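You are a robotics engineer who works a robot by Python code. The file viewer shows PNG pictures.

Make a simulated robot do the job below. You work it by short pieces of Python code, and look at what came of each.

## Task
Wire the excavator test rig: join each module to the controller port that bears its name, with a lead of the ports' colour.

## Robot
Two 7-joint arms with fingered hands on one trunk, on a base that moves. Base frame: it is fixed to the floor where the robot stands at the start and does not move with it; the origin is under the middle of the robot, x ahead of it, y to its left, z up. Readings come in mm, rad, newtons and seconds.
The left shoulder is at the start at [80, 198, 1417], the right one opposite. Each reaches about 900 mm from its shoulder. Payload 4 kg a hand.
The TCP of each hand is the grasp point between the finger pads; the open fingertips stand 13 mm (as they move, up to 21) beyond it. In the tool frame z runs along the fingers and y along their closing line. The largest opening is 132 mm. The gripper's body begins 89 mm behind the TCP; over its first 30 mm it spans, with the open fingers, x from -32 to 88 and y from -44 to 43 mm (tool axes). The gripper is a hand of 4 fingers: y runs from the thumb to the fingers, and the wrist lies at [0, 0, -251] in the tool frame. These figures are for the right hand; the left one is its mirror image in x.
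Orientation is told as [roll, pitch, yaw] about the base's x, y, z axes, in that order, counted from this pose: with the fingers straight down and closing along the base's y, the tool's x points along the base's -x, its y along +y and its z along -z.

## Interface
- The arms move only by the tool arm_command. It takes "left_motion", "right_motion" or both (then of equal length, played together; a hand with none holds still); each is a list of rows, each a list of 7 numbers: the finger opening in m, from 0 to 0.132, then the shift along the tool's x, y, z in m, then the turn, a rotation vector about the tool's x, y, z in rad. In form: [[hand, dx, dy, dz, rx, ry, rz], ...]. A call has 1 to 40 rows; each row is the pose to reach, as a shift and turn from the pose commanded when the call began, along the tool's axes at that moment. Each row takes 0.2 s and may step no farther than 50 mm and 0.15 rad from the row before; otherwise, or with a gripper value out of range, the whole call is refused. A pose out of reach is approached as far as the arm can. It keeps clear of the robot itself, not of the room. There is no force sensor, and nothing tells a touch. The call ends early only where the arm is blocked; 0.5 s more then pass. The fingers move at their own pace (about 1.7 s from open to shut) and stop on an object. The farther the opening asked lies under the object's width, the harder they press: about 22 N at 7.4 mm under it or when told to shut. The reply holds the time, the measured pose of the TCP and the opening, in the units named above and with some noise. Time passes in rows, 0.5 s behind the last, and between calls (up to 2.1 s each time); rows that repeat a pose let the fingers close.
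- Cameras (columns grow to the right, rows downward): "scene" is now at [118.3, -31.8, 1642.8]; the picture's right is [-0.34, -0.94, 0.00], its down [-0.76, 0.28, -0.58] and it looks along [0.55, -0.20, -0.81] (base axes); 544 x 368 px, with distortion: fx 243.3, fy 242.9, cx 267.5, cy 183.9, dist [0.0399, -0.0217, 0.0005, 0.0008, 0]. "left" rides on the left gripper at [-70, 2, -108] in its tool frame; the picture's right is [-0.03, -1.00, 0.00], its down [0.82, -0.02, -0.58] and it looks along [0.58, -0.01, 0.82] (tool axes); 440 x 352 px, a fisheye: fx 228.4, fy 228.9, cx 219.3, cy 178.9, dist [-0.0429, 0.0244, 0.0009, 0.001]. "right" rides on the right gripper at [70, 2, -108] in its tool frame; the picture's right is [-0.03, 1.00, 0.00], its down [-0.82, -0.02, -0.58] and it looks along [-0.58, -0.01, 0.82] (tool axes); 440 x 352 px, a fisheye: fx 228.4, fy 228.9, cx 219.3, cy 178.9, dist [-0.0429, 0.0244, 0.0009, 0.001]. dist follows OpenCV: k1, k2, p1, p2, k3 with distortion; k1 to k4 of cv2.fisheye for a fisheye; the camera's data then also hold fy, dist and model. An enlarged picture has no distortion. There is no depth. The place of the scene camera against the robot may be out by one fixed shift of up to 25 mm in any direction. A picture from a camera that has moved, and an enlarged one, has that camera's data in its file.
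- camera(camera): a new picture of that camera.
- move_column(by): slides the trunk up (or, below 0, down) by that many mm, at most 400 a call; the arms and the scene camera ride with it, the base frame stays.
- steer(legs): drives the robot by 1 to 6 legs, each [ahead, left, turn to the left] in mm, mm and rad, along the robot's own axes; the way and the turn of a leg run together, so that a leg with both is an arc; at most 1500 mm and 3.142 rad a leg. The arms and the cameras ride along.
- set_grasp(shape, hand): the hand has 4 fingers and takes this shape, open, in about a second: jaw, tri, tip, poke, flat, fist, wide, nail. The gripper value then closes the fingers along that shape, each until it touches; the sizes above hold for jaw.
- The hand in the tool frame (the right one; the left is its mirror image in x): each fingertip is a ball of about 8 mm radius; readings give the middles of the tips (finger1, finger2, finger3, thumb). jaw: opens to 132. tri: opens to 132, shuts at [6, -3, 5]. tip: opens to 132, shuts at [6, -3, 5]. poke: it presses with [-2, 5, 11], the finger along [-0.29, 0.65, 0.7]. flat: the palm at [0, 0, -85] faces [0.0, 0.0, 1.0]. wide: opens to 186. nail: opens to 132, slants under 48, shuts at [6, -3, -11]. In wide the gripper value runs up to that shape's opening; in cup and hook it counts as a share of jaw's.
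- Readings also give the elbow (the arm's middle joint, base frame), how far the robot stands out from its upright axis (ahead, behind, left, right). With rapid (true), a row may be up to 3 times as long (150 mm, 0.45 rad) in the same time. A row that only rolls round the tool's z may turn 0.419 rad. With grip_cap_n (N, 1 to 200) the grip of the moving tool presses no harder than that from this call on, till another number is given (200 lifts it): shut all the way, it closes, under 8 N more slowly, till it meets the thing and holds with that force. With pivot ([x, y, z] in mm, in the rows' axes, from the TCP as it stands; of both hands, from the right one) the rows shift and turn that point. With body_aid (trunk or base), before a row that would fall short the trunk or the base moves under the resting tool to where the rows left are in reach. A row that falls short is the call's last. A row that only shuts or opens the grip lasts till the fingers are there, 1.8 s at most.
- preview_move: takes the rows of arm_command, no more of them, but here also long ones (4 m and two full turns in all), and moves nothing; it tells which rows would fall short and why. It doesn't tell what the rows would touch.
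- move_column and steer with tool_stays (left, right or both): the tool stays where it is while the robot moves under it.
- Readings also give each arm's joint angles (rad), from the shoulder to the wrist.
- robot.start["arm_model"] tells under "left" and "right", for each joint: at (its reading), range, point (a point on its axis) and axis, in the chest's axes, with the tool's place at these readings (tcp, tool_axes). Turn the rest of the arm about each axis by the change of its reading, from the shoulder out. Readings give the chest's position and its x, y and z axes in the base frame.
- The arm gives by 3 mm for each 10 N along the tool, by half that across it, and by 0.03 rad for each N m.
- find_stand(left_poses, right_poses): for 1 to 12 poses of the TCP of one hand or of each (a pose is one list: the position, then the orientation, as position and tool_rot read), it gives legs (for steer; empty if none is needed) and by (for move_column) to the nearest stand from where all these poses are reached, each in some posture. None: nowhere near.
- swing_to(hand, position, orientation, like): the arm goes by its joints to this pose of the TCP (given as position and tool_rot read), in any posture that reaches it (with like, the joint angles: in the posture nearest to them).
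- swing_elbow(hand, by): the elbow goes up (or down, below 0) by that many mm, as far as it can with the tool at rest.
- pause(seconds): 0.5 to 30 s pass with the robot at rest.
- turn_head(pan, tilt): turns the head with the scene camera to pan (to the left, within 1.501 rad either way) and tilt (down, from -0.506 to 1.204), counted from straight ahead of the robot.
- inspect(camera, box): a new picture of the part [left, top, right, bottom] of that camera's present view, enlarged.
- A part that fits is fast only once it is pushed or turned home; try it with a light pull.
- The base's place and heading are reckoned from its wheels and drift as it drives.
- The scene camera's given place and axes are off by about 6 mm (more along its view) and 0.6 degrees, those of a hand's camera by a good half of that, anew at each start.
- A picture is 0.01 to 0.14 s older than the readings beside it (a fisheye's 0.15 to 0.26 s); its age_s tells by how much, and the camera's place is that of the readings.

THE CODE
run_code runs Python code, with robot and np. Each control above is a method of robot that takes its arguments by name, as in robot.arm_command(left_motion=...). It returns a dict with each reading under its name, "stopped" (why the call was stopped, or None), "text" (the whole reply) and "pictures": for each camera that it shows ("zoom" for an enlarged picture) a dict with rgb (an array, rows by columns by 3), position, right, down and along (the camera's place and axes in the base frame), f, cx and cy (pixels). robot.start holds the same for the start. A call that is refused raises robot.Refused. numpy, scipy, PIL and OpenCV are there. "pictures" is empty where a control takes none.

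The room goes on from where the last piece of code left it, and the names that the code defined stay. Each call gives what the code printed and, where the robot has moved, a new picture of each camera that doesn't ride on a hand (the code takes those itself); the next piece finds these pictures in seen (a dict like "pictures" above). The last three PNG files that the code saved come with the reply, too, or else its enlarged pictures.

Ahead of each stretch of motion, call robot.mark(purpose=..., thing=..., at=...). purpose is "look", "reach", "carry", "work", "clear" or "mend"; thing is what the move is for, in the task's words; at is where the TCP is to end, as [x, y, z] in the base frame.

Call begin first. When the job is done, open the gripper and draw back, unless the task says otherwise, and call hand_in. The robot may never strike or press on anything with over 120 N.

Request:
begin()

```text
The code runs in /workdir/runs/start0.
time_s: 0.0
left_position: [519.7, 103.4, 1002.2]
left_tool_rot: [-0.001, 0.001, 0.0]
left_gripper_width: 131.9
left_shape: jaw
left_fingertips: [[-17.5, 74.1, 4.8], [18.4, 74.5, 5.1], [18.3, -73.7, 4.4], [-18.6, -74.2, 4.9]]
left_joint angles: [-0.211, 0.021, 0.827, 1.133, 2.061, 2.62, -2.438]
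left_elbow: [233.4, 166.0, 1165.3]
right_position: [373.0, -265.2, 1001.6]
right_tool_rot: [0.001, 0.0, -0.001]
right_gripper_width: 131.7
right_shape: jaw
right_fingertips: [[17.4, 73.4, 5.0], [-17.9, 74.6, 4.9], [-18.5, -74.2, 4.9], [17.7, -73.4, 5.0]]
right_joint angles: [0.232, -0.705, 1.23, 1.468, 2.039, 2.646, 0.236]
right_elbow: [86.4, -197.1, 1158.8]
trunk travel left (down, up): [-826.0, 14.0]
robot x, y, heading: [2.8, 0.1, 0.002]
stands out: [614.0, 275.0, 278.0, 350.0]
chest position: [2.6, 0.1, 1416.2]
chest axes: [[1.0, 0.0, -0.0017], [0.0, 1.0, 0.0004], [0.0017, -0.0004, 1.0]]
head pan, tilt: [-0.351, 0.946]
at 0 s; pictures: scene
```

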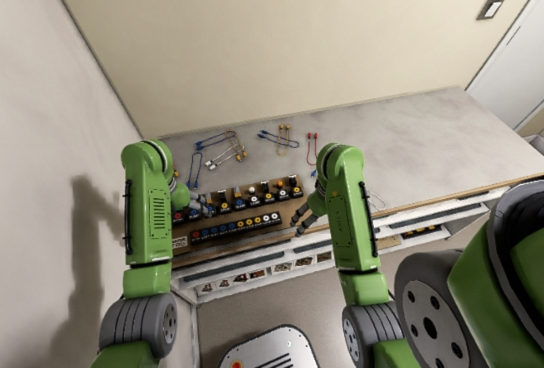

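```python
from PIL import Image
import cv2, json
print(robot.start.keys())
print(robot.start['arm_model'])
def save(p,name,scale=1):
    im=Image.fromarray(np.asarray(p['rgb']).astype(np.uint8))
    if scale!=1: im=im.resize((int(im.width*scale),int(im.height*scale)),Image.LANCZOS)
    im.save(name)
r=robot.inspect(camera='scene',box=[160,110,330,260])
print(r['text'])
z=r['pictures']['zoom']; print({k:(v if k!='rgb' else v.shape) for k,v in z.items()})
save(z,'a.png')
L=robot.camera(camera='left');R=robot.camera(camera='right')
save(L['pictures']['left'],'l.png',2);save(R['pictures']['right'],'r.png',2)
print({k:(v if k!='rgb' else v.shape) for k,v in L['pictures']['left'].items()})
```

```text
dict_keys(['stopped', 'text', 'time_s', 'left_position', 'left_tool_rot', 'left_gripper_width', 'left_shape', 'left_fingertips', 'left_joint angles', 'left_elbow', 'right_position', 'right_tool_rot', 'right_gripper_width', 'right_shape', 'right_fingertips', 'right_joint angles', 'right_elbow', 'trunk travel left (down, up)', 'robot x, y, heading', 'stands out', 'chest position', 'chest axes', 'head pan, tilt', 'pictures', 'arm_model'])
{'left': {'at': [-0.21171, 0.02129, 0.82781, 1.13342, 2.06176, 2.61904, -2.43875], 'range': [[-1.8675, 1.8675], [-1.15192, 2.16421], [-0.45379, 1.65806], [0.03491, 2.56563], [-2.86234, 2.86234], [-2.86234, 2.86234], [-3.00197, 3.00197]], 'point': [[77.4, 198.1, 100.2], [77.5, 198.1, 0.2], [81.3, 197.2, -167.7], [228.0, 165.7, -251.3], [329.6, 143.9, -245.1], [515.3, 104.0, -161.7], [515.5, 103.9, -231.7]], 'axis': [[-0.0017, 0.0004, 1.0], [-0.2101, -0.9777, 0.0], [-0.2101, -0.9777, 0.0], [-0.2101, -0.9777, 0.0], [-0.8952, 0.1924, -0.4019], [-0.6621, 0.5599, 0.4982], [-0.0025, 0.0006, 1.0]], 'slides': [False, False, False, False, False, False, False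], 'tcp': [515.9, 103.8, -413.0], 'tool_axes': [[-1.0, -0.0002, -0.0024], [-0.0002, 1.0, -0.0005], [0.0025, -0.0006, -1.0]]}, 'right': {'at': [0.23213, -0.70476, 1.23098, 1.4673, 2.03872, 2.64644, 0.23579], 'range': [[-1.8675, 1.8675], [-1.15192, 2.16421], [-0.45379, 1.65806], [0.03491, 2.56563], [-2.86234, 2.86234], [-2.86234, 2.86234], [-3.00197, 3.00197]], 'point': [[77.4, -197.0, 100.4], [77.5, -197.0, 0.3], [-28.1, -172.0, -127.8], [84.5, -198.6, -254.7], [185.6, -222.5, -247.3], [369.5, -266.0, -161.8], [369.7, -266.1, -231.8]], 'axis': [[0.0017, -0.0004, -1.0], [-0.2301, -0.9732, 0.0], [-0.2301, -0.9732, 0.0], [-0.2301, -0.9732, 0.0], [0.8868, -0.2097, 0.4119], [0.8432, 0.202, -0.4982], [0.0025, -0.0004, -1.0]], 'slides': [False, False, False, False, False, False, False], 'tcp': [370.2, -266.1, -413.2], 'tool_axes': [[-1.0, 0.0, -0.0025], [0.0, 1.0, -0.0004], [0.0025, -0.0004, -1.0]]}}
2.48 times; it has an f, cx and cy of its own
{'position': array([ 118.3,  -31.8, 1642.8]), 'right': array([-3.437e-01, -9.391e-01,  2.000e-04]), 'down': array([-0.7626,  0.279 , -0.5836]), 'along': array([ 0.5479, -0.2008, -0.8121]), 'f': 603.1, 'cx': 327.2, 'cy': 182.9, 'age_s': 0.038, 'rgb': (371, 544, 3)}
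{'position': array([ 590. ,  105.1, 1109.2]), 'right': array([ 2.400e-02, -9.997e-01, -8.000e-04]), 'down': array([-0.8152, -0.0201,  0.5789]), 'along': array([-0.5787, -0.0133, -0.8154]), 'f': 228.4, 'cx': 219.3, 'cy': 178.9, 'fy': 228.9, 'dist': array([-0.0429,  0.0244,  0.0009,  0.001 ]), 'model': 'fisheye', 'age_s': 0.232, 'rgb': (352, 440, 3)}
at 0 s; pictures: a.png, l.png, r.png
```

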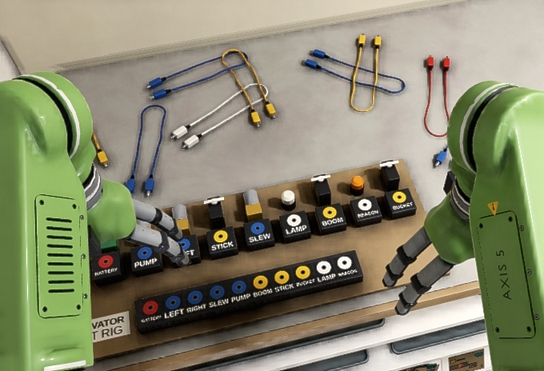

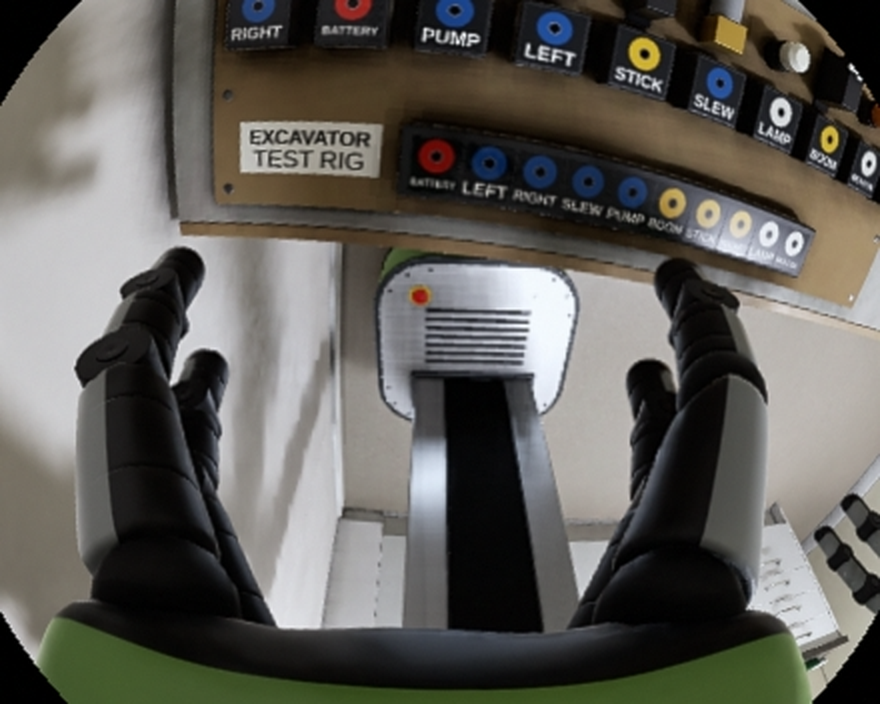

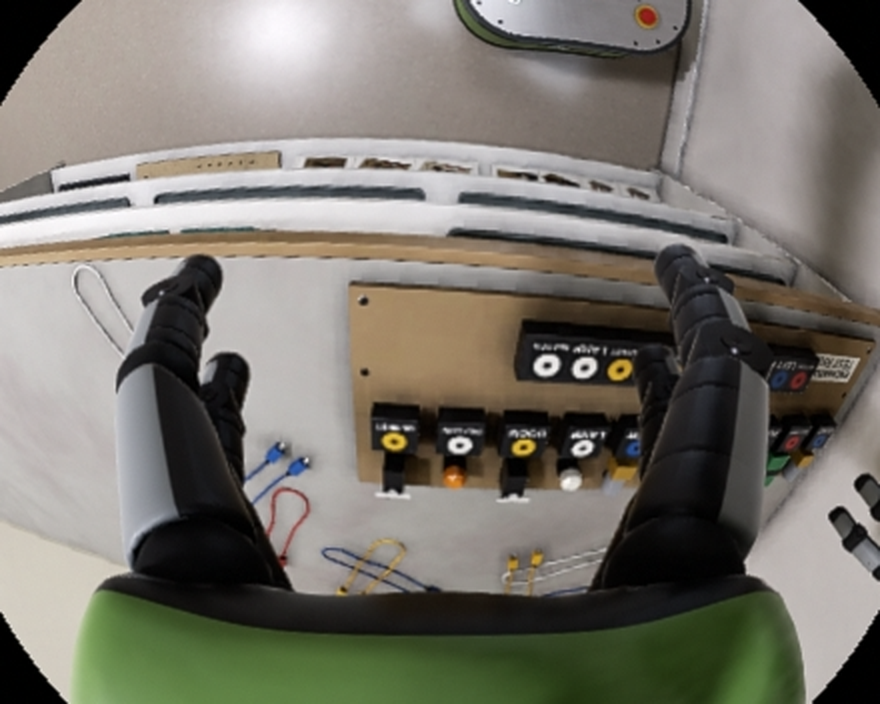

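```python
Z={}
for n,b in dict(a=[165,120,255,200],b=[245,110,335,190],c=[165,165,310,250]).items():
    z=robot.inspect(camera='scene',box=b)['pictures']['zoom'];Z[n]=z
    save(z,n+'.png',2); print(z['rgb'].shape,z['f'])
```

```text
(371, 544, 3) 1129.8
(371, 544, 3) 1129.8
(371, 544, 3) 917.0
at 0 s; pictures: a.png, b.png, c.png
```

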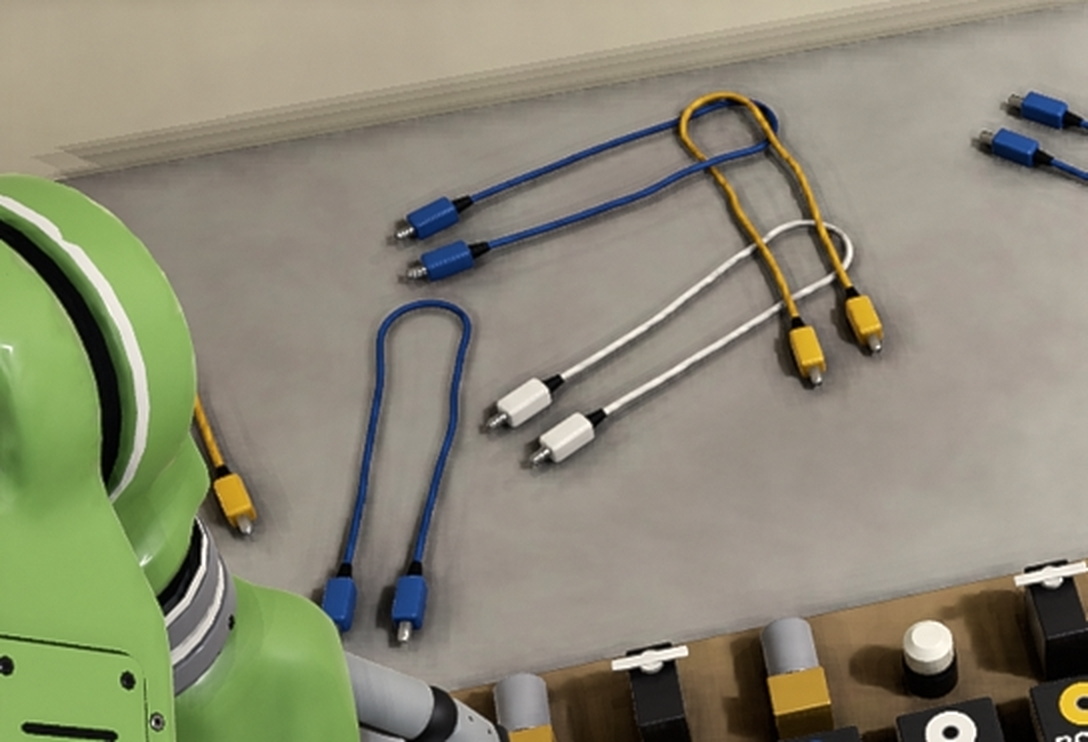

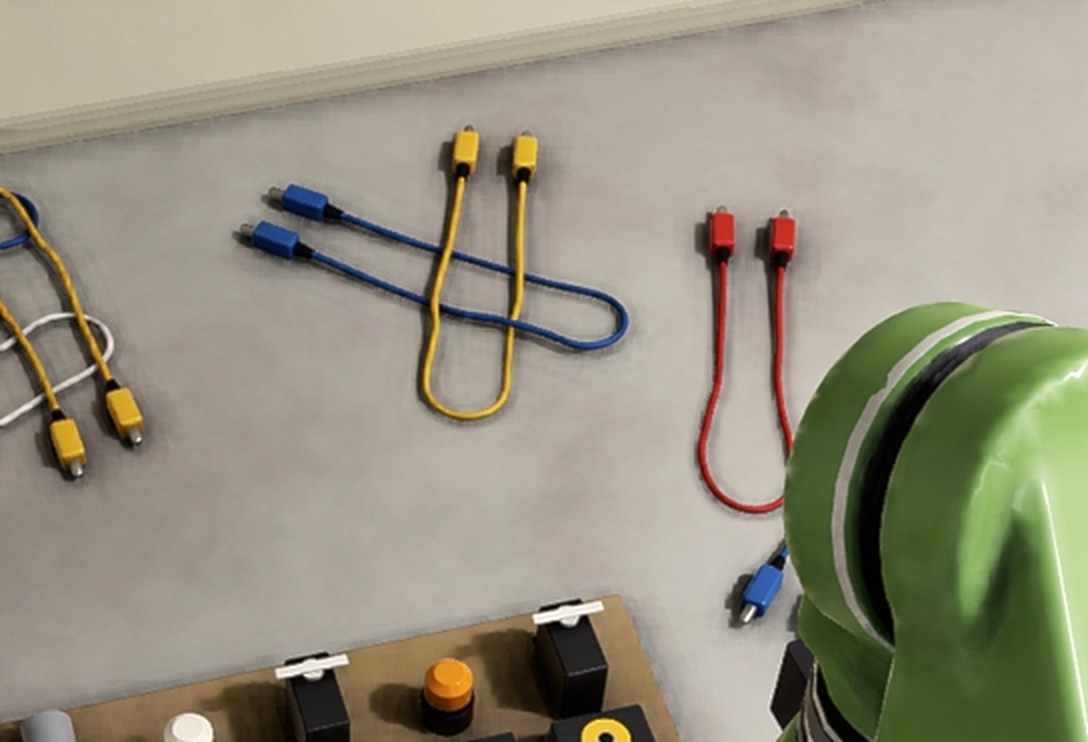

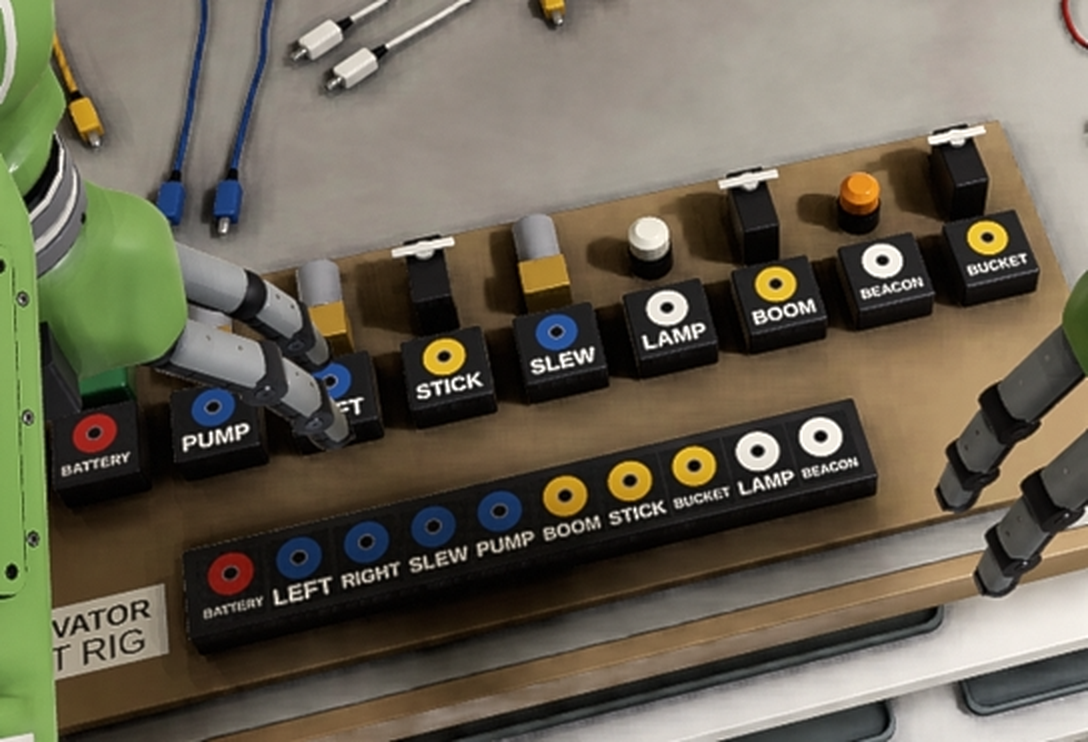

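```python
open('/workdir/lib.py','w').write('''
import numpy as np, cv2
from PIL import Image, ImageDraw
from scipy.spatial.transform import Rotation as Rot
def save(p,name,scale=1):
    a=p['rgb'] if isinstance(p,dict) else p
    im=Image.fromarray(np.asarray(a).astype(np.uint8))
    if scale!=1: im=im.resize((int(im.width*scale),int(im.height*scale)),Image.LANCZOS)
    im.save(name)
def camR(p):
    M=np.array([p['right'],p['down'],p['along']],float).T
    U,S,V=np.linalg.svd(M);return U@V
def ray(p,uv):
    uv=np.asarray(uv,float).reshape(-1,1,2)
    K=np.array([[p['f'],0,p['cx']],[0,p.get('fy',p['f']),p['cy']],[0,0,1.]])
    if p.get('model')=='fisheye': n=cv2.fisheye.undistortPoints(uv,K,np.array(p['dist'],float))
    elif p.get('dist') is not None: n=cv2.undistortPoints(uv,K,np.array(p['dist'],float))
    else: n=(uv-[p['cx'],p['cy']])/p['f']
    n=n.reshape(-1,2);d=np.c_[n,np.ones(len(n))]@camR(p).T
    return d/np.linalg.norm(d,axis=1)[:,None]
def proj(p,X):
    X=np.asarray(X,float).reshape(-1,3);c=(X-p['position'])@camR(p)
    K=np.array([[p['f'],0,p['cx']],[0,p.get('fy',p['f']),p['cy']],[0,0,1.]])
    if p.get('model')=='fisheye':
        r=np.hypot(c[:,0],c[:,1])+1e-12;t=np.arctan2(r,c[:,2]);k=p['dist']
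        td=t*(1+k[0]*t**2+k[1]*t**4+k[2]*t**6+k[3]*t**8)
        return c[:,:2]*(td/r)[:,None]*[K[0,0],K[1,1]]+[p['cx'],p['cy']]
    if p.get('dist') is not None:
        return cv2.projectPoints(c,np.zeros(3),np.zeros(3),K,np.array(p['dist'],float))[0].reshape(-1,2)
    return c[:,:2]/c[:,2:]*p['f']+[p['cx'],p['cy']]
def onz(p,uv,z):
    d=ray(p,uv);t=(z-p['position'][2])/d[:,2];return p['position']+d*t[:,None]
def tri(obs):
    A=np.zeros((3,3));b=np.zeros(3)
    for p,uv in obs:
        d=ray(p,uv)[0];M=np.eye(3)-np.outer(d,d);A+=M;b+=M@p['position']
    X=np.linalg.solve(A,b)
    return X,[float(np.linalg.norm(np.cross(X-p['position'],ray(p,uv)[0]))) for p,uv in obs]
R0=np.diag([-1.,1,-1])
def rpy2R(r): return Rot.from_euler('xyz',r).as_matrix()@R0
def R2rpy(R): return Rot.from_matrix(R@R0.T).as_euler('xyz')
def u2(uv,s=2): return (np.asarray(uv,float)+.5)/s-.5
''')
exec(open('/workdir/lib.py').read())
np.set_printoptions(precision=1,suppress=True,linewidth=160)
l=L['pictures']['left'];rr=R['pictures']['right'];c=Z['c']
print('BOOM m',tri([(c,u2((775,284))),(l,u2((829,139))),(rr,u2((523,447)))]))
print('LAMP m',tri([(c,u2((667,307))),(l,u2((782,111))),(rr,u2((582,448)))]))
print('BEACON c',tri([(c,u2((821,436))),(l,u2((794,243))),(rr,u2((547,366)))]))
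print('LAMP c',tri([(c,u2((757,451))),(l,u2((769,234))),(rr,u2((584,368)))]))
print('BATT c',tri([(c,u2((230,573))),(l,u2((436,156))),(rr,u2((799,380)))]))
print('BATT m',tri([(c,u2((94,433))),(l,u2((353,4))),(rr,u2((792,442)))]))
for n,(cam,b) in dict(a=('right',[100,190,230,300]),b=('right',[160,130,330,270]),c=('left',[90,0,330,130])).items():
    z=robot.inspect(camera=cam,box=b)['pictures']['zoom'];Z[cam+n]=z
    save(z,n+'.png',2); print(z['rgb'].shape,z['f'])
```

```text
BOOM m (array([ 606. , -203.4,  827.9]), [13.140877447635749, 4.9900258648199305, 8.98918980690507])
LAMP m (array([ 612.2, -145.7,  828.1]), [12.986505328314834, 5.153443073358286, 8.897776544157356])
BEACON c (array([ 512.7, -193. ,  830.3]), [13.42067803473567, 6.289256072000207, 8.308723198085088])
LAMP c (array([ 515.8, -161.1,  830.2]), [12.819106083475935, 6.482370602722681, 7.463550409241529])
BATT c (array([541.1,  96.2, 832.2]), [13.383232083509293, 9.859957878040275, 5.640313943429332])
BATT m (array([637.8, 145.3, 833.1]), [12.987413171542284, 9.882782536619175, 6.069545502167016])
(440, 440, 3) 615.5
(440, 440, 3) 515.0
(440, 440, 3) 276.1
at 0 s; pictures: a.png, b.png, c.png
```

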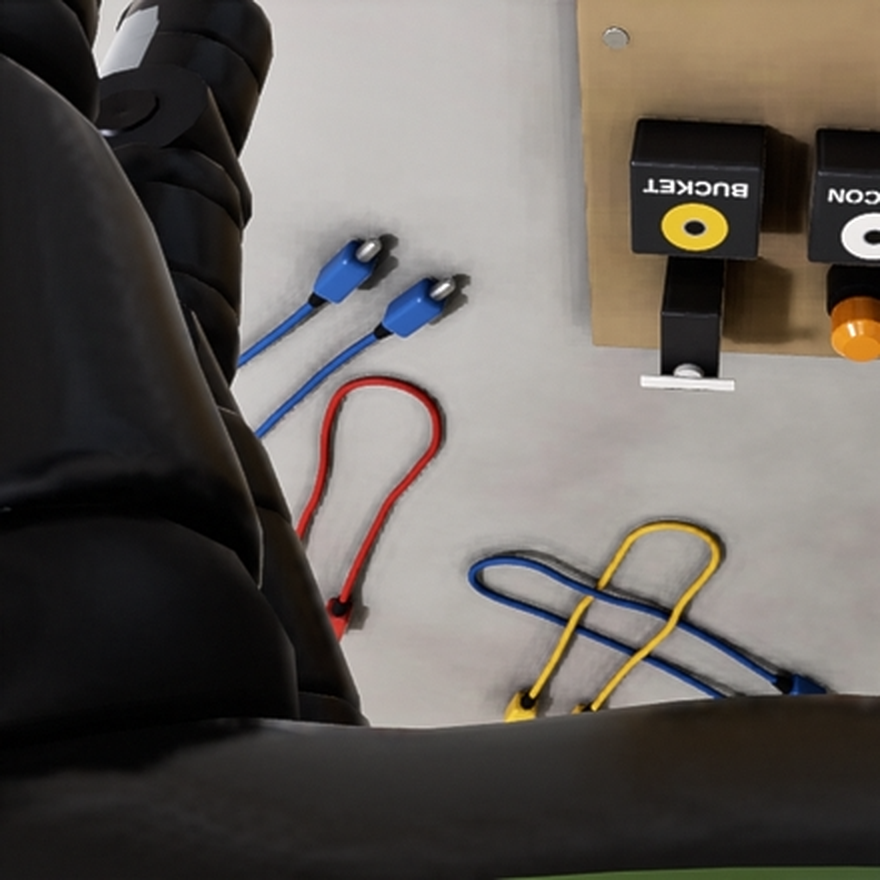

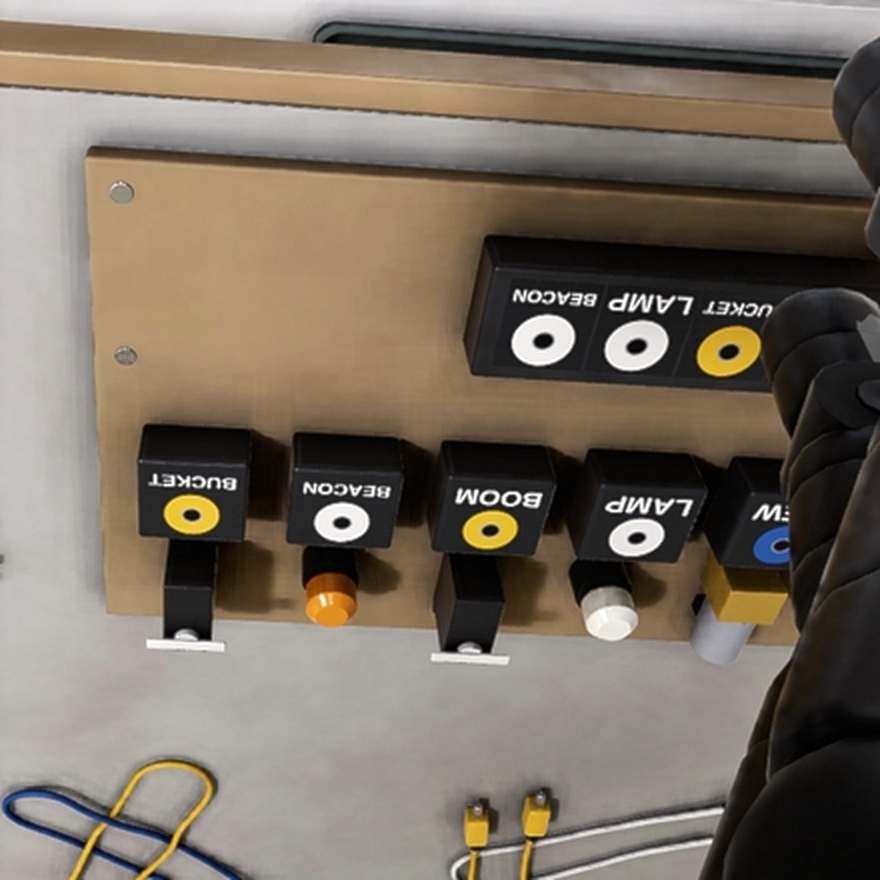

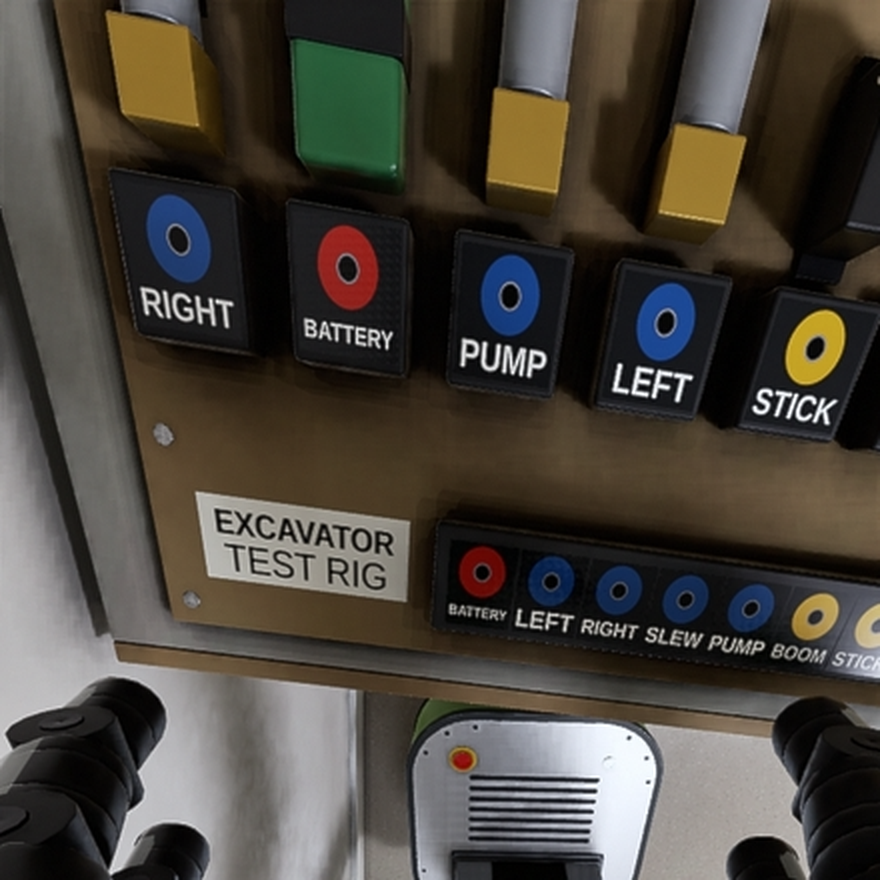

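```python
MODS=['RIGHT','BATTERY','PUMP','LEFT','STICK','SLEW','LAMP','BOOM','BEACON','BUCKET']
CTRL=['BATTERY','LEFT','RIGHT','SLEW','PUMP','BOOM','STICK','BUCKET','LAMP','BEACON']
COL=dict(RIGHT='b',BATTERY='r',PUMP='b',LEFT='b',STICK='y',SLEW='b',LAMP='w',BOOM='y',BEACON='w',BUCKET='y')
for nm,a,b in [('BOOM m',(829,139),(523,447)),('LAMP m',(782,111),(582,448)),('BEACON c',(794,243),(547,366)),('BATT c',(436,156),(799,380)),('BATT m',(353,4),(792,442))]:
    print(nm,tri([(l,u2(a)),(rr,u2(b))]))
S0=robot.camera(camera='scene')['pictures']['scene']
print({k:v for k,v in S0.items() if k!='rgb'})
def zoom(cam,uv,half):
    W,H=(544,368) if cam=='scene' else (440,352)
    hx=half*(544/371 if cam=='scene' else 1)
    b=[int(round(max(0,uv[0]-hx))),int(round(max(0,uv[1]-half))),int(round(min(W,uv[0]+hx))),int(round(min(H,uv[1]+half)))]
    r=robot.inspect(camera=cam,box=b)
    return r['pictures']['zoom']
z=zoom('scene',(245,198),20);print(z['f'],z['cx'],z['cy'],z['along'],z['rgb'].shape);save(z,'a.png',2)
z=zoom('left',(218,78),25);print(z['f'],z['cx'],z['cy'],z['along'],z['rgb'].shape);save(z,'b.png',2)
z=zoom('right',(143,228),22);print(z['f'],z['cx'],z['cy'],z['along'],z['rgb'].shape);save(z,'c.png',2);zplug=z
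```

```text
BOOM m (array([ 604.6, -195.5,  827.1]), [1.3431494255281784, 1.343149425528097])
LAMP m (array([ 611.1, -138. ,  827. ]), [1.8471954381260784, 1.8471954381261746])
BEACON c (array([ 512.3, -185. ,  828.5]), [0.9005753517810691, 0.9005753517809733])
BATT c (array([540.8, 106.1, 826.6]), [0.048999022192263854, 0.04899902219223369])
BATT m (array([640.2, 156.9, 824.6]), [0.043764415934308215, 0.04376441593439994])
{'position': array([ 118.3,  -31.8, 1642.8]), 'right': array([-0.3, -0.9,  0. ]), 'down': array([-0.8,  0.3, -0.6]), 'along': array([ 0.5, -0.2, -0.8]), 'f': 243.3, 'cx': 267.5, 'cy': 183.9, 'fy': 242.9, 'dist': array([ 0., -0.,  0.,  0.,  0.]), 'model': 'radial', 'age_s': 0.038}
2259.6 480.3 54.5 [ 0.5 -0.2 -0.8] (371, 544, 3)
1573.7 230.2 984.1 [-0.6 -0.  -0.8] (440, 440, 3)
1641.4 815.9 -165.8 [ 0.6 -0.  -0.8] (440, 440, 3)
at 0 s; pictures: a.png, b.png, c.png
```

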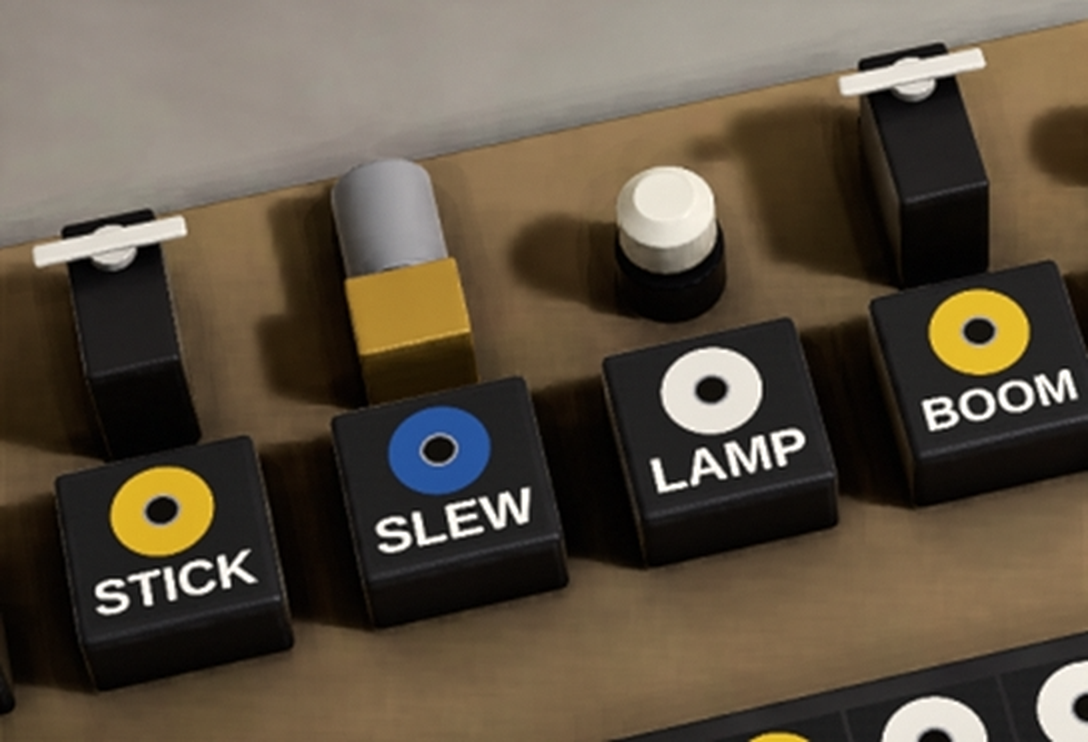

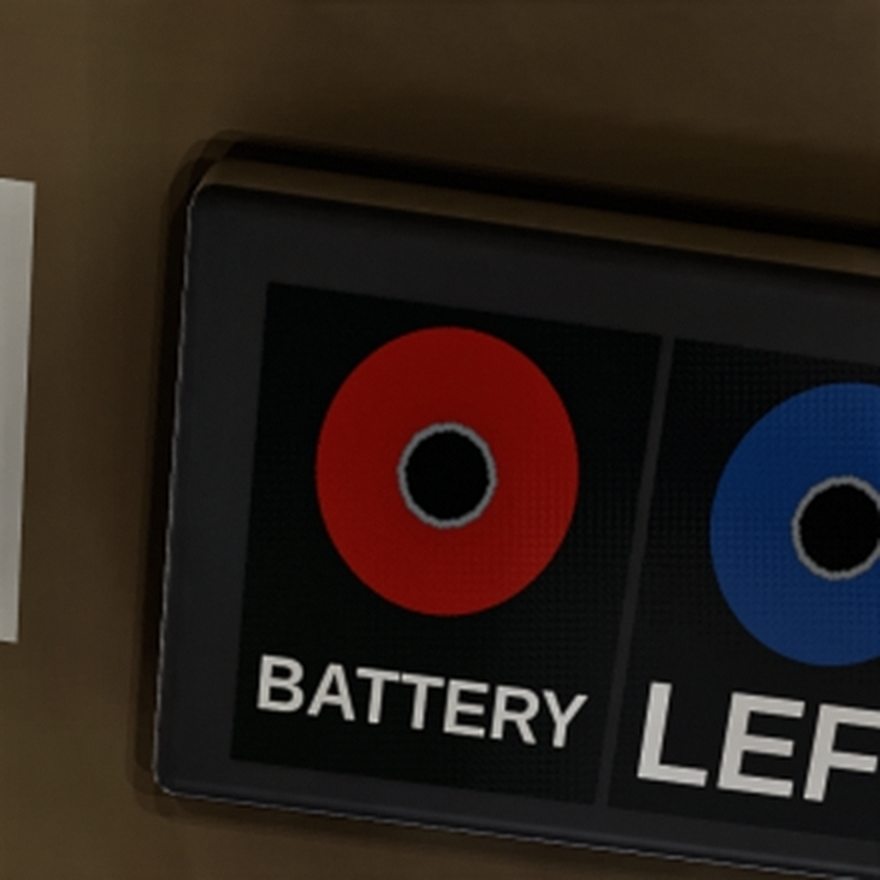

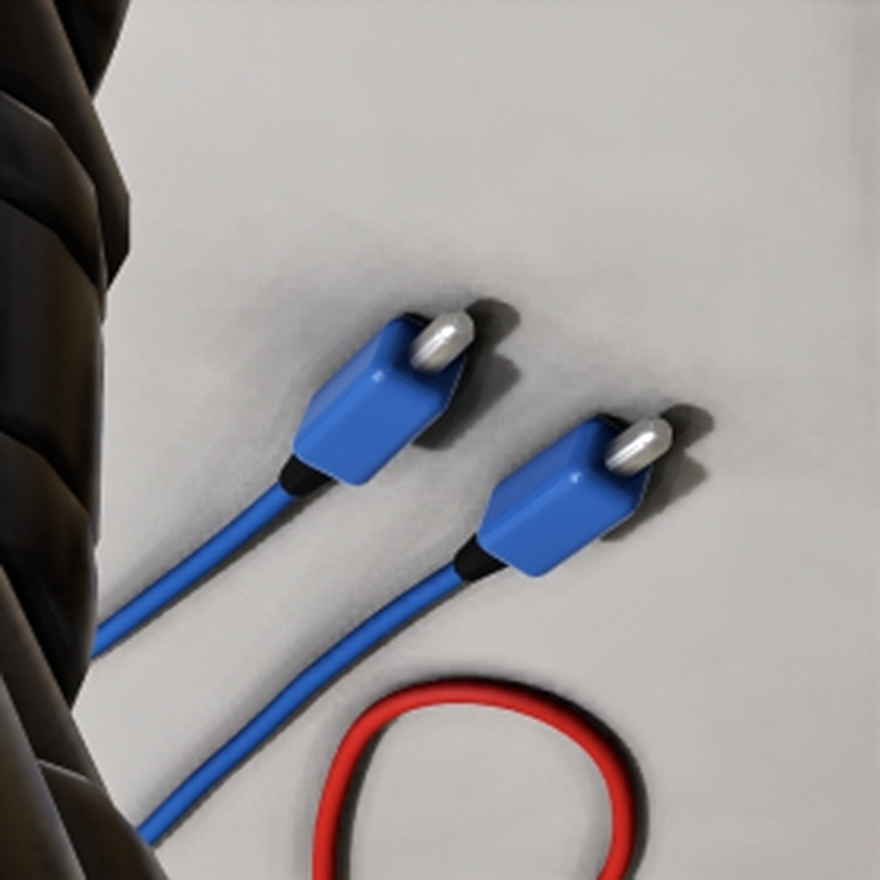

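```python
from scipy.optimize import least_squares
from scipy import ndimage as ndi
def ortho(p,c,z,half,res=0.25,halfy=None):
    # top view: up=+x, left=+y
    hy=halfy or half
    xs=c[0]+half-np.arange(int(2*half/res)+1)*res; ys=c[1]+hy-np.arange(int(2*hy/res)+1)*res
    X,Y=np.meshgrid(xs,ys,indexing='ij')
    uv=proj(p,np.c_[X.ravel(),Y.ravel(),np.full(X.size,z)]).reshape(X.shape+(2,)).astype(np.float32)
    return cv2.remap(np.asarray(p['rgb']),uv[...,0],uv[...,1],cv2.INTER_LINEAR),xs,ys
def ringfit(p,X0,col,R=11.5,search=14,dbg=False):
    res=0.2;half=search+R+4
    im,xs,ys=ortho(p,X0,X0[2],half,res);f=im.astype(float)
    s={'r':f[...,0]-f[...,1],'b':f[...,2]-f[...,0],'y':f[...,0]-f[...,2],'w':f.min(2)}[col]
    s=np.clip(s,0,None)
    n=int((R+3)/res);g=np.hypot(*np.mgrid[-n:n+1,-n:n+1])*res
    k=((g<R)&(g>4.5)).astype(np.float32);k/=k.sum();k2=(((g>R+.3)&(g<R+2.5))|(g<3)).astype(np.float32);k-=k2/k2.sum()
    cc=cv2.filter2D(s.astype(np.float32),-1,k);m=len(xs)//2
    cc[np.hypot(*(np.mgrid[:len(xs),:len(ys)]-m))*res>search]=-1e9
    i,j=np.unravel_index(cc.argmax(),cc.shape)
    sg=ndi.gaussian_filter(s,1);th=np.linspace(0,2*np.pi,120,endpoint=False);rs=np.arange(R-2,R+2,.05)
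    pr=ndi.map_coordinates(sg,[i+np.outer(np.cos(th),rs)/res,j+np.outer(np.sin(th),rs)/res],order=1)
    d=-np.gradient(ndi.gaussian_filter1d(pr,3,axis=1),axis=1);e=rs[d.argmax(1)];w=d.max(1)
    ok=w>0.4*np.percentile(w,80)
    A=np.c_[np.ones(120),np.cos(th),np.sin(th),np.cos(2*th),np.sin(2*th)]
    so=least_squares(lambda q:np.r_[(A@q-e)[ok],q[3:]*2],[R,0,0,0,0],loss='cauchy',f_scale=.12).x
    inl=(np.abs(A@so-e)<.25)&ok
    X=np.array([xs[i]-so[1],ys[j]-so[2],X0[2]])
    return X,so[0],inl.mean()
mA=np.array([640.2,156.9,826]);mB=np.array([604.6,-195.5,826]);cA=np.array([540.8,106.1,826]);cB=np.array([512.3,-185,826])
P0={}
for i,n in enumerate(MODS):P0['m'+n]=mA+(mB-mA)*(i-1)/6
for i,n in enumerate(CTRL):P0['c'+n]=cA+(cB-cA)*i/9
def seeports(cam,base,names,P,off=np.zeros(3),search=12,fix=None):
    out=[]
    W,H=(544,368) if cam=='scene' else (440,352)
    for n in names:
        X0=P[n]+off;uv=proj(base,X0)[0]
        if not(5<uv[0]<W-5 and 3<uv[1]<H-5): continue
        d=np.linalg.norm(X0-base['position'])
        z=zoom(cam,uv,max(22,base['f']*32/d))
        if fix: z=fix(z)
        X,Rr,q=ringfit(z,X0,COL[n[1:]],search=search)
        if q>0.6: out.append(dict(n=n,X=X,R=Rr,q=q,cam=cam,pos=np.array(z['position']),Rc=camR(z),p=z))
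    return out
OBS=[]
for cam,b,off in [('left',l,[0,0,0]),('right',rr,[0,0,0]),('scene',S0,[3,-21,0])]:
    o=seeports(cam,b,list(P0),P0,np.array(off,float));OBS+=o
    for k in o:print(cam,k['n'],k['X'],round(k['R'],2),round(k['q'],2))
```

```text
left mPUMP [634.5  96.9 826. ] 10.85 0.94
left mLEFT [628.6  37.6 826. ] 10.86 1.0
left mSTICK [622.8 -21.8 826. ] 10.87 1.0
left mSLEW [616.9 -81.1 826. ] 10.85 1.0
left mLAMP [ 611.1 -140.3  826. ] 10.87 1.0
left mBOOM [ 605.2 -199.6  826. ] 10.88 1.0
left mBEACON [ 599.3 -258.8  826. ] 10.87 1.0
left cBATTERY [540.2 105.4 826. ] 10.84 1.0
left cLEFT [537.   72.5 826. ] 10.84 1.0
left cRIGHT [533.7  39.7 826. ] 10.84 1.0
left cSLEW [530.5   6.9 826. ] 10.85 1.0
left cPUMP [527.2 -25.9 826. ] 10.85 1.0
left cBOOM [524.  -58.6 826. ] 10.82 1.0
left cSTICK [520.8 -91.4 826. ] 10.77 1.0
left cBUCKET [ 517.6 -124.2  826. ] 10.71 0.97
left cLAMP [ 514.3 -156.9  826. ] 10.84 1.0
left cBEACON [ 511.1 -189.7  826. ] 10.85 1.0
right mRIGHT [646.8 215.4 826. ] 10.68 0.98
right mBATTERY [640.7 156.6 826. ] 10.66 1.0
right mLAMP [ 611.5 -135.3  826. ] 10.67 1.0
right mBOOM [ 605.6 -193.5  826. ] 10.67 1.0
right mBEACON [ 599.8 -251.8  826. ] 10.67 1.0
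right mBUCKET [ 593.9 -310.   826. ] 10.65 1.0
right cBATTERY [542.4 106.7 826. ] 10.64 1.0
right cLEFT [539.3  74.6 826. ] 10.66 1.0
right cBUCKET [ 519.9 -118.9  826. ] 10.65 1.0
right cLAMP [ 516.7 -151.1  826. ] 10.66 1.0
right cBEACON [ 513.5 -183.3  826. ] 10.66 1.0
scene mBATTERY [647.  134.3 826. ] 10.71 1.0
scene mPUMP [641.3  75.8 826. ] 10.72 0.96
scene mSTICK [630.2 -41.2 826. ] 10.77 1.0
scene mSLEW [624.3 -99.9 826. ] 10.76 1.0
scene mLAMP [ 618.7 -158.5  826. ] 10.78 1.0
scene mBOOM [ 613.  -217.1  826. ] 10.8 1.0
scene mBEACON [ 607.4 -275.9  826. ] 10.82 1.0
scene mBUCKET [ 601.7 -334.6  826. ] 10.82 1.0
scene cBATTERY [548.2  84.  826. ] 10.68 1.0
scene cLEFT [545.1  51.8 826. ] 10.69 1.0
scene cRIGHT [542.   19.5 826. ] 10.69 1.0
scene cSLEW [538.9 -12.8 826. ] 10.7 1.0
scene cPUMP [535.7 -45.1 826. ] 10.71 1.0
scene cBOOM [532.5 -77.5 826. ] 10.75 1.0
scene cSTICK [ 529.4 -109.8  826. ] 10.75 1.0
scene cBUCKET [ 526.3 -142.1  826. ] 10.76 1.0
scene cLAMP [ 523.1 -174.4  826. ] 10.78 1.0
scene cBEACON [ 519.9 -206.8  826. ] 10.78 1.0
at 0 s; pictures: 069_zoom.png, 070_zoom.png, 071_zoom.png
```

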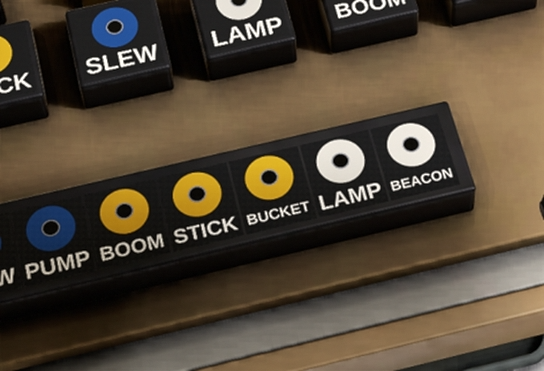

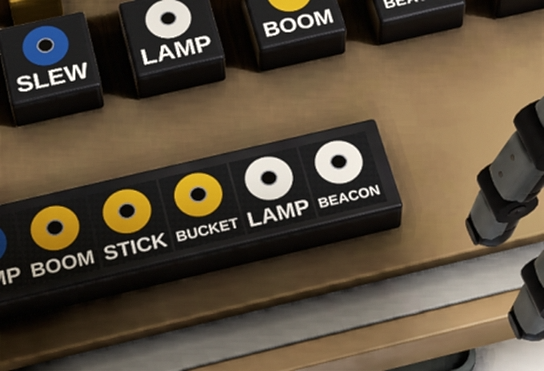

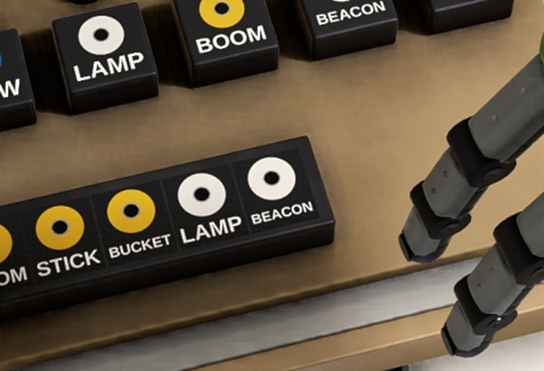

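```python
def rigP(q):
    x,y,z,yaw,pm,pc,dx,dy,dz=q[:9]
    ex=np.array([np.cos(yaw),np.sin(yaw),0]);ey=np.array([-np.sin(yaw),np.cos(yaw),0]);o=np.array([x,y,z]);P={}
    for i,n in enumerate(MODS):P['m'+n]=o+ey*pm*(4.5-i)
    for i,n in enumerate(CTRL):P['c'+n]=o+ey*(pc*(4.5-i)+dy)+ex*dx+[0,0,dz]
    return P
CAMS=['left','right','scene']
for k in OBS:
    k['view']=k['cam']+'0';d=k['X']-k['pos'];k['d']=k['Rc'].T@d/np.linalg.norm(d)
def bundle(OBS,verbose=True):
    global RIG,P,CE
    views=sorted({k['view'] for k in OBS});nv=len(views)
    def res(q):
        Pp=rigP(q);r=[]
        Rs={c:Rot.from_rotvec(q[12+6*i:15+6*i]).as_matrix() for i,c in enumerate(CAMS)}
        Rv=Rot.from_rotvec(q[27:].reshape(nv,6)[:,3:]).as_matrix()
        for k in OBS:
            i=CAMS.index(k['cam']);v=views.index(k['view'])
            pos=k['pos']+k['Rc']@q[9+6*i:12+6*i]+q[27+6*v:30+6*v]
            Rc=Rv[v]@k['Rc']@Rs[k['cam']]
            w=Rc.T@(Pp[k['n']]-pos);dist=np.linalg.norm(w)
            r+=list((w-k['d']*dist)/(0.1+dist*2e-4))
        for i,c in enumerate(CAMS):
            r+=list(q[9+6*i:12+6*i]/(15 if c=='scene' else 2.5))+list(q[12+6*i:15+6*i]/(.008 if c=='scene' else .004))
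        r+=list((q[27:].reshape(nv,6)/[.5,.5,.5,.0015,.0015,.0015]).ravel())
        return np.array(r)
    q0=np.zeros(27+6*nv);q0[:9]=[620,-48,826,-.1,59,32.5,-95,0,0]
    s=least_squares(res,q0,x_scale='jac',loss='soft_l1',f_scale=2);q=s.x
    RIG=q[:9];P=rigP(q);CE={c:(q[9+6*i:12+6*i],q[12+6*i:15+6*i]) for i,c in enumerate(CAMS)}
    if verbose:
        with np.printoptions(precision=3):
            print('rig',RIG,'rms',np.sqrt(np.mean(s.fun**2)))
            for c in CAMS:print(c,CE[c][0],np.degrees(CE[c][1]))
    return s
def fixcam(p,cam):
    p=dict(p);Rc=camR(p);p['position']=np.array(p['position'])+Rc@CE[cam][0];Rc=Rc@Rot.from_rotvec(CE[cam][1]).as_matrix()
    p['right'],p['down'],p['along']=Rc.T;return p
s=bundle(OBS)
S=fixcam(S0,'scene')
# table-level points
za=fixcam(Z['b'],'scene');zr=fixcam(Z['righta'],'right');zp=fixcam(zplug,'right')
print('blue pin tip',tri([(za,u2((745,620))),(zp,u2((663,427)))]))
print('red loop',tri([(za,u2((755,510))),(zp,u2((465,690)))]))
print('yellow loop',tri([(za,u2((466,415))),(zr,u2((672,524)))]))
print('board corner',tri([(za,u2((620,596))),(zr,u2((594,345)))]))
print('servo horn',tri([(za,u2((603,605))),(zr,u2((642,384)))]))
zb=fixcam(Z['rightb'],'right');zc=fixcam(Z['c'],'scene');zA=fixcam(Z['a'],'scene')
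print('lamp top',tri([(zc,u2((648,230))),(zb,u2((612,623)))]))
print('yellow pin',tri([(zA,u2((878,348))),(zb,u2((477,802)))]))
print('yellow pin',tri([(zA,u2((816,382))),(zb,u2((542,792)))]))
```

```text
rig [619.629 -48.803 829.295  -0.099  58.428  32.244 -92.688   0.052   0.176] rms 0.19596181272643853
left [ 0.255 -1.304  2.139] [0.101 0.041 0.033]
right [-0.164  1.523 -1.981] [-0.035 -0.045 -0.047]
scene [-16.135   5.103  -3.183] [-0.328 -0.154  0.073]
blue pin tip (array([ 649.7, -408.3,  800.4]), [0.9913633736219597, 0.9913633736219334])
red loop (array([ 713.6, -449.4,  793.5]), [2.2764921557440783, 2.276492155743985])
yellow loop (array([ 822.8, -340.9,  790.7]), [1.828476898136505, 1.8284768981366535])
board corner (array([ 678.4, -357.5,  807.1]), [0.2512855677980951, 0.2512855677981246])
servo horn (array([ 649.1, -331.6,  847.7]), [0.35800480922979194, 0.35800480922959943])
lamp top (array([ 657.1, -140.4,  834.7]), [0.8142683181404166, 0.8142683181405554])
yellow pin (array([ 854.1, -176.2,  799.4]), [0.9681596824643381, 0.968159682464261])
yellow pin (array([ 843. , -141.4,  800.3]), [0.5658157193202626, 0.565815719320124])
at 0 s; pictures: none, as the robot has not moved
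```

```python
def topview(cam,x0,x1,y0,y1,z,res=0.7,tiles=(2,3),grid=50,base=None):
    b=base or fixcam(robot.camera(camera=cam)['pictures'][cam],cam)
    xs=np.arange(x1,x0,-res);ys=np.arange(y1,y0,-res);out=np.zeros((len(xs),len(ys),3),np.uint8)
    W,H=(544,368) if cam=='scene' else (440,352)
    for I in np.array_split(np.arange(len(xs)),tiles[0]):
        for J in np.array_split(np.arange(len(ys)),tiles[1]):
            X,Y=np.meshgrid(xs[I],ys[J],indexing='ij');Pp=np.c_[X.ravel(),Y.ravel(),np.full(X.size,z)]
            uv=proj(b,Pp[::37]);lo=np.maximum(uv.min(0)-3,0);hi=np.minimum(uv.max(0)+3,[W,H])
            if (hi-lo<4).any():continue
            zz=fixcam(robot.inspect(camera=cam,box=[int(lo[0]),int(lo[1]),int(hi[0]),int(hi[1])])['pictures']['zoom'],cam)
            uv=proj(zz,Pp).reshape(X.shape+(2,)).astype(np.float32)
            out[I[0]:I[-1]+1,J[0]:J[-1]+1]=cv2.remap(np.asarray(zz['rgb']),uv[...,0],uv[...,1],cv2.INTER_CUBIC)
    im=Image.fromarray(out);d=ImageDraw.Draw(im,'RGBA')
    if grid:
        for x in np.arange(np.ceil(x0/grid)*grid,x1,grid):d.line([(0,(x1-x)/res),(len(ys),(x1-x)/res)],fill=(0,255,255,70));d.text((2,(x1-x)/res),str(int(x)),fill=(255,0,255))
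        for y in np.arange(np.ceil(y0/grid)*grid,y1,grid):d.line([((y1-y)/res,0),((y1-y)/res,len(xs))],fill=(0,255,255,70));d.text(((y1-y)/res+2,2),str(int(y)),fill=(255,0,255))
    return im,out,xs,ys
topview('scene',400,1150,-850,400,799,res=0.85,tiles=(3,4))[0].save('a.png')
topview('scene',800,900,-220,-100,799,res=0.15,tiles=(1,1),grid=10)[0].save('b.png')
topview('right',350,800,-850,-350,799,res=0.6,tiles=(2,2))[0].save('c.png')
```

```text
at 0 s; pictures: a.png, b.png, c.png
```

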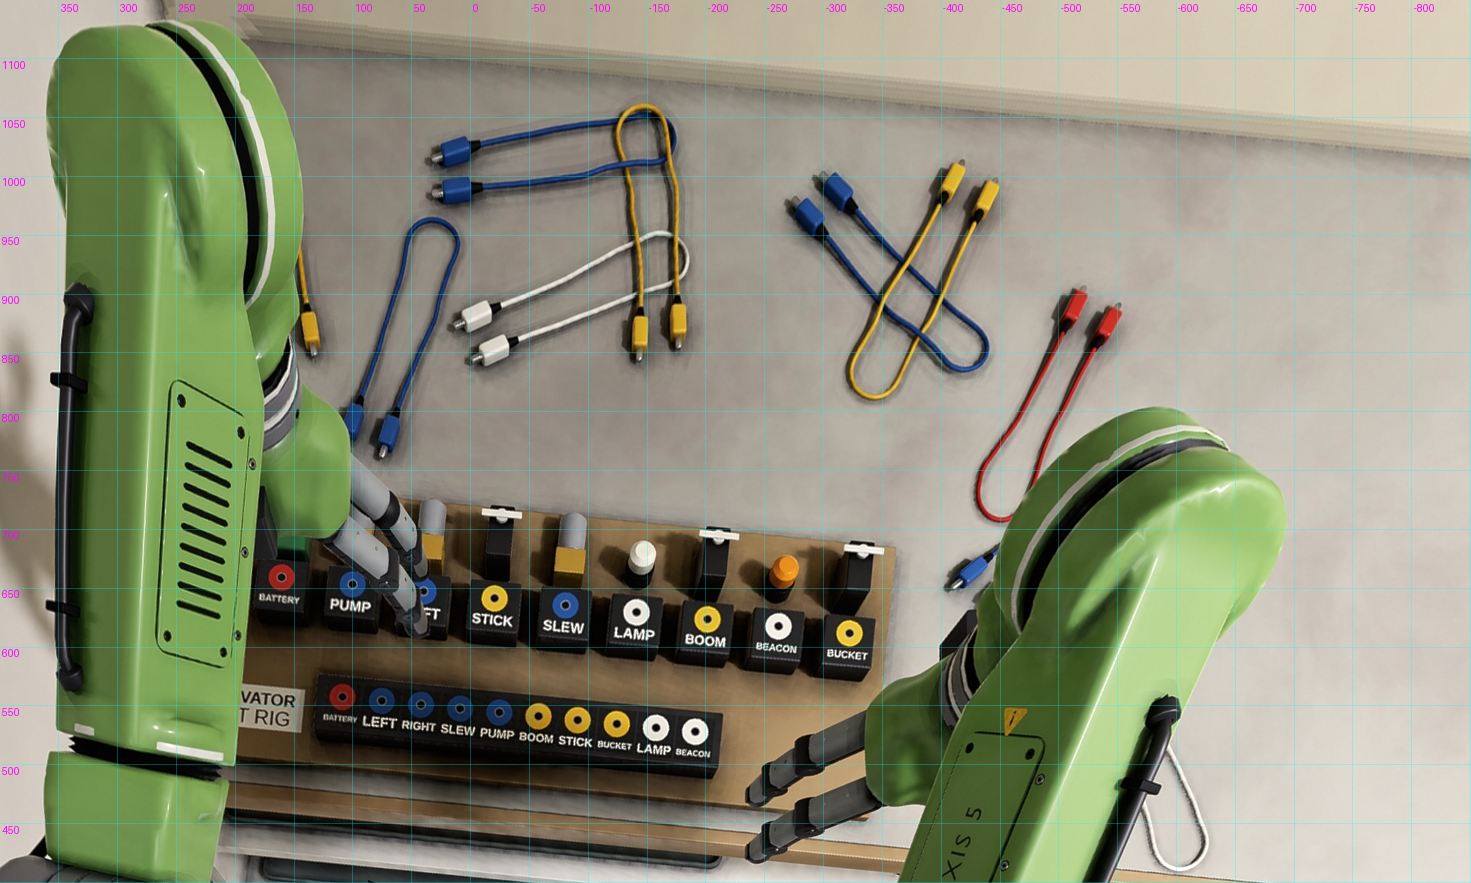

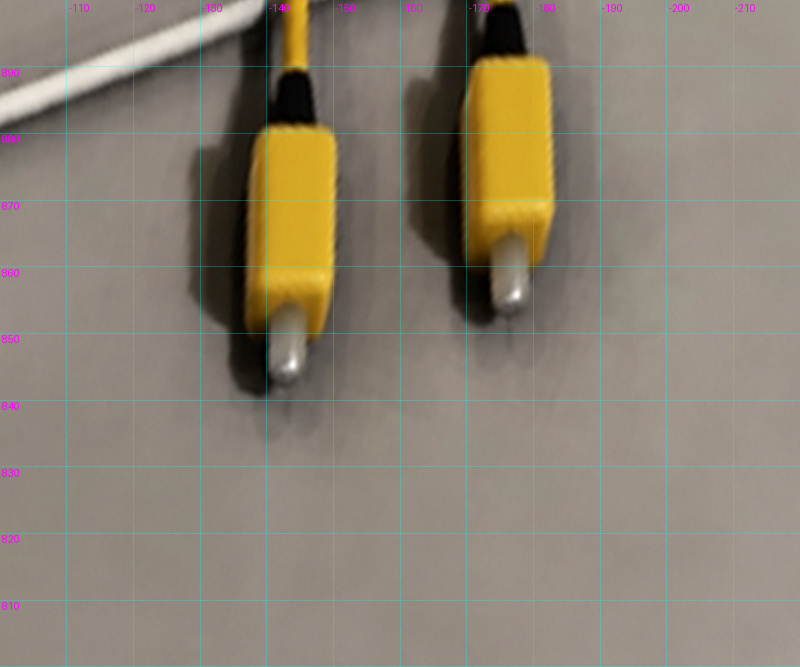

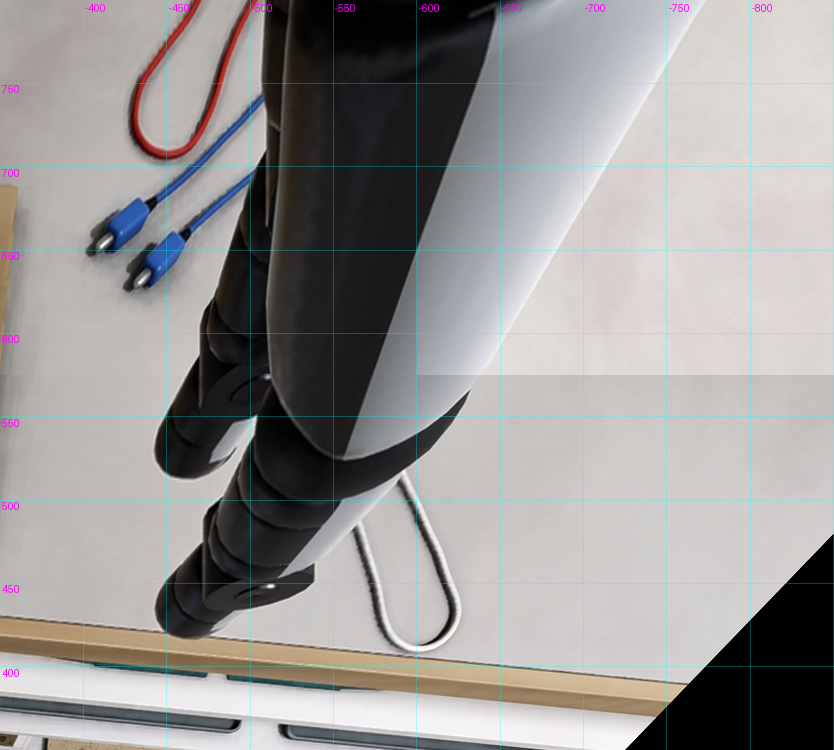

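```python
z1=fixcam(robot.inspect(camera='scene',box=[130,215,400,368])['pictures']['zoom'],'scene');save(z1,'a.png',2)
z2=fixcam(robot.inspect(camera='right',box=[200,0,400,150])['pictures']['zoom'],'right');save(z2,'b.png',2)
z3=fixcam(robot.inspect(camera='left',box=[70,60,310,300])['pictures']['zoom'],'left');save(z3,'c.png',2)
```

```text
at 0 s; pictures: a.png, b.png, c.png
```

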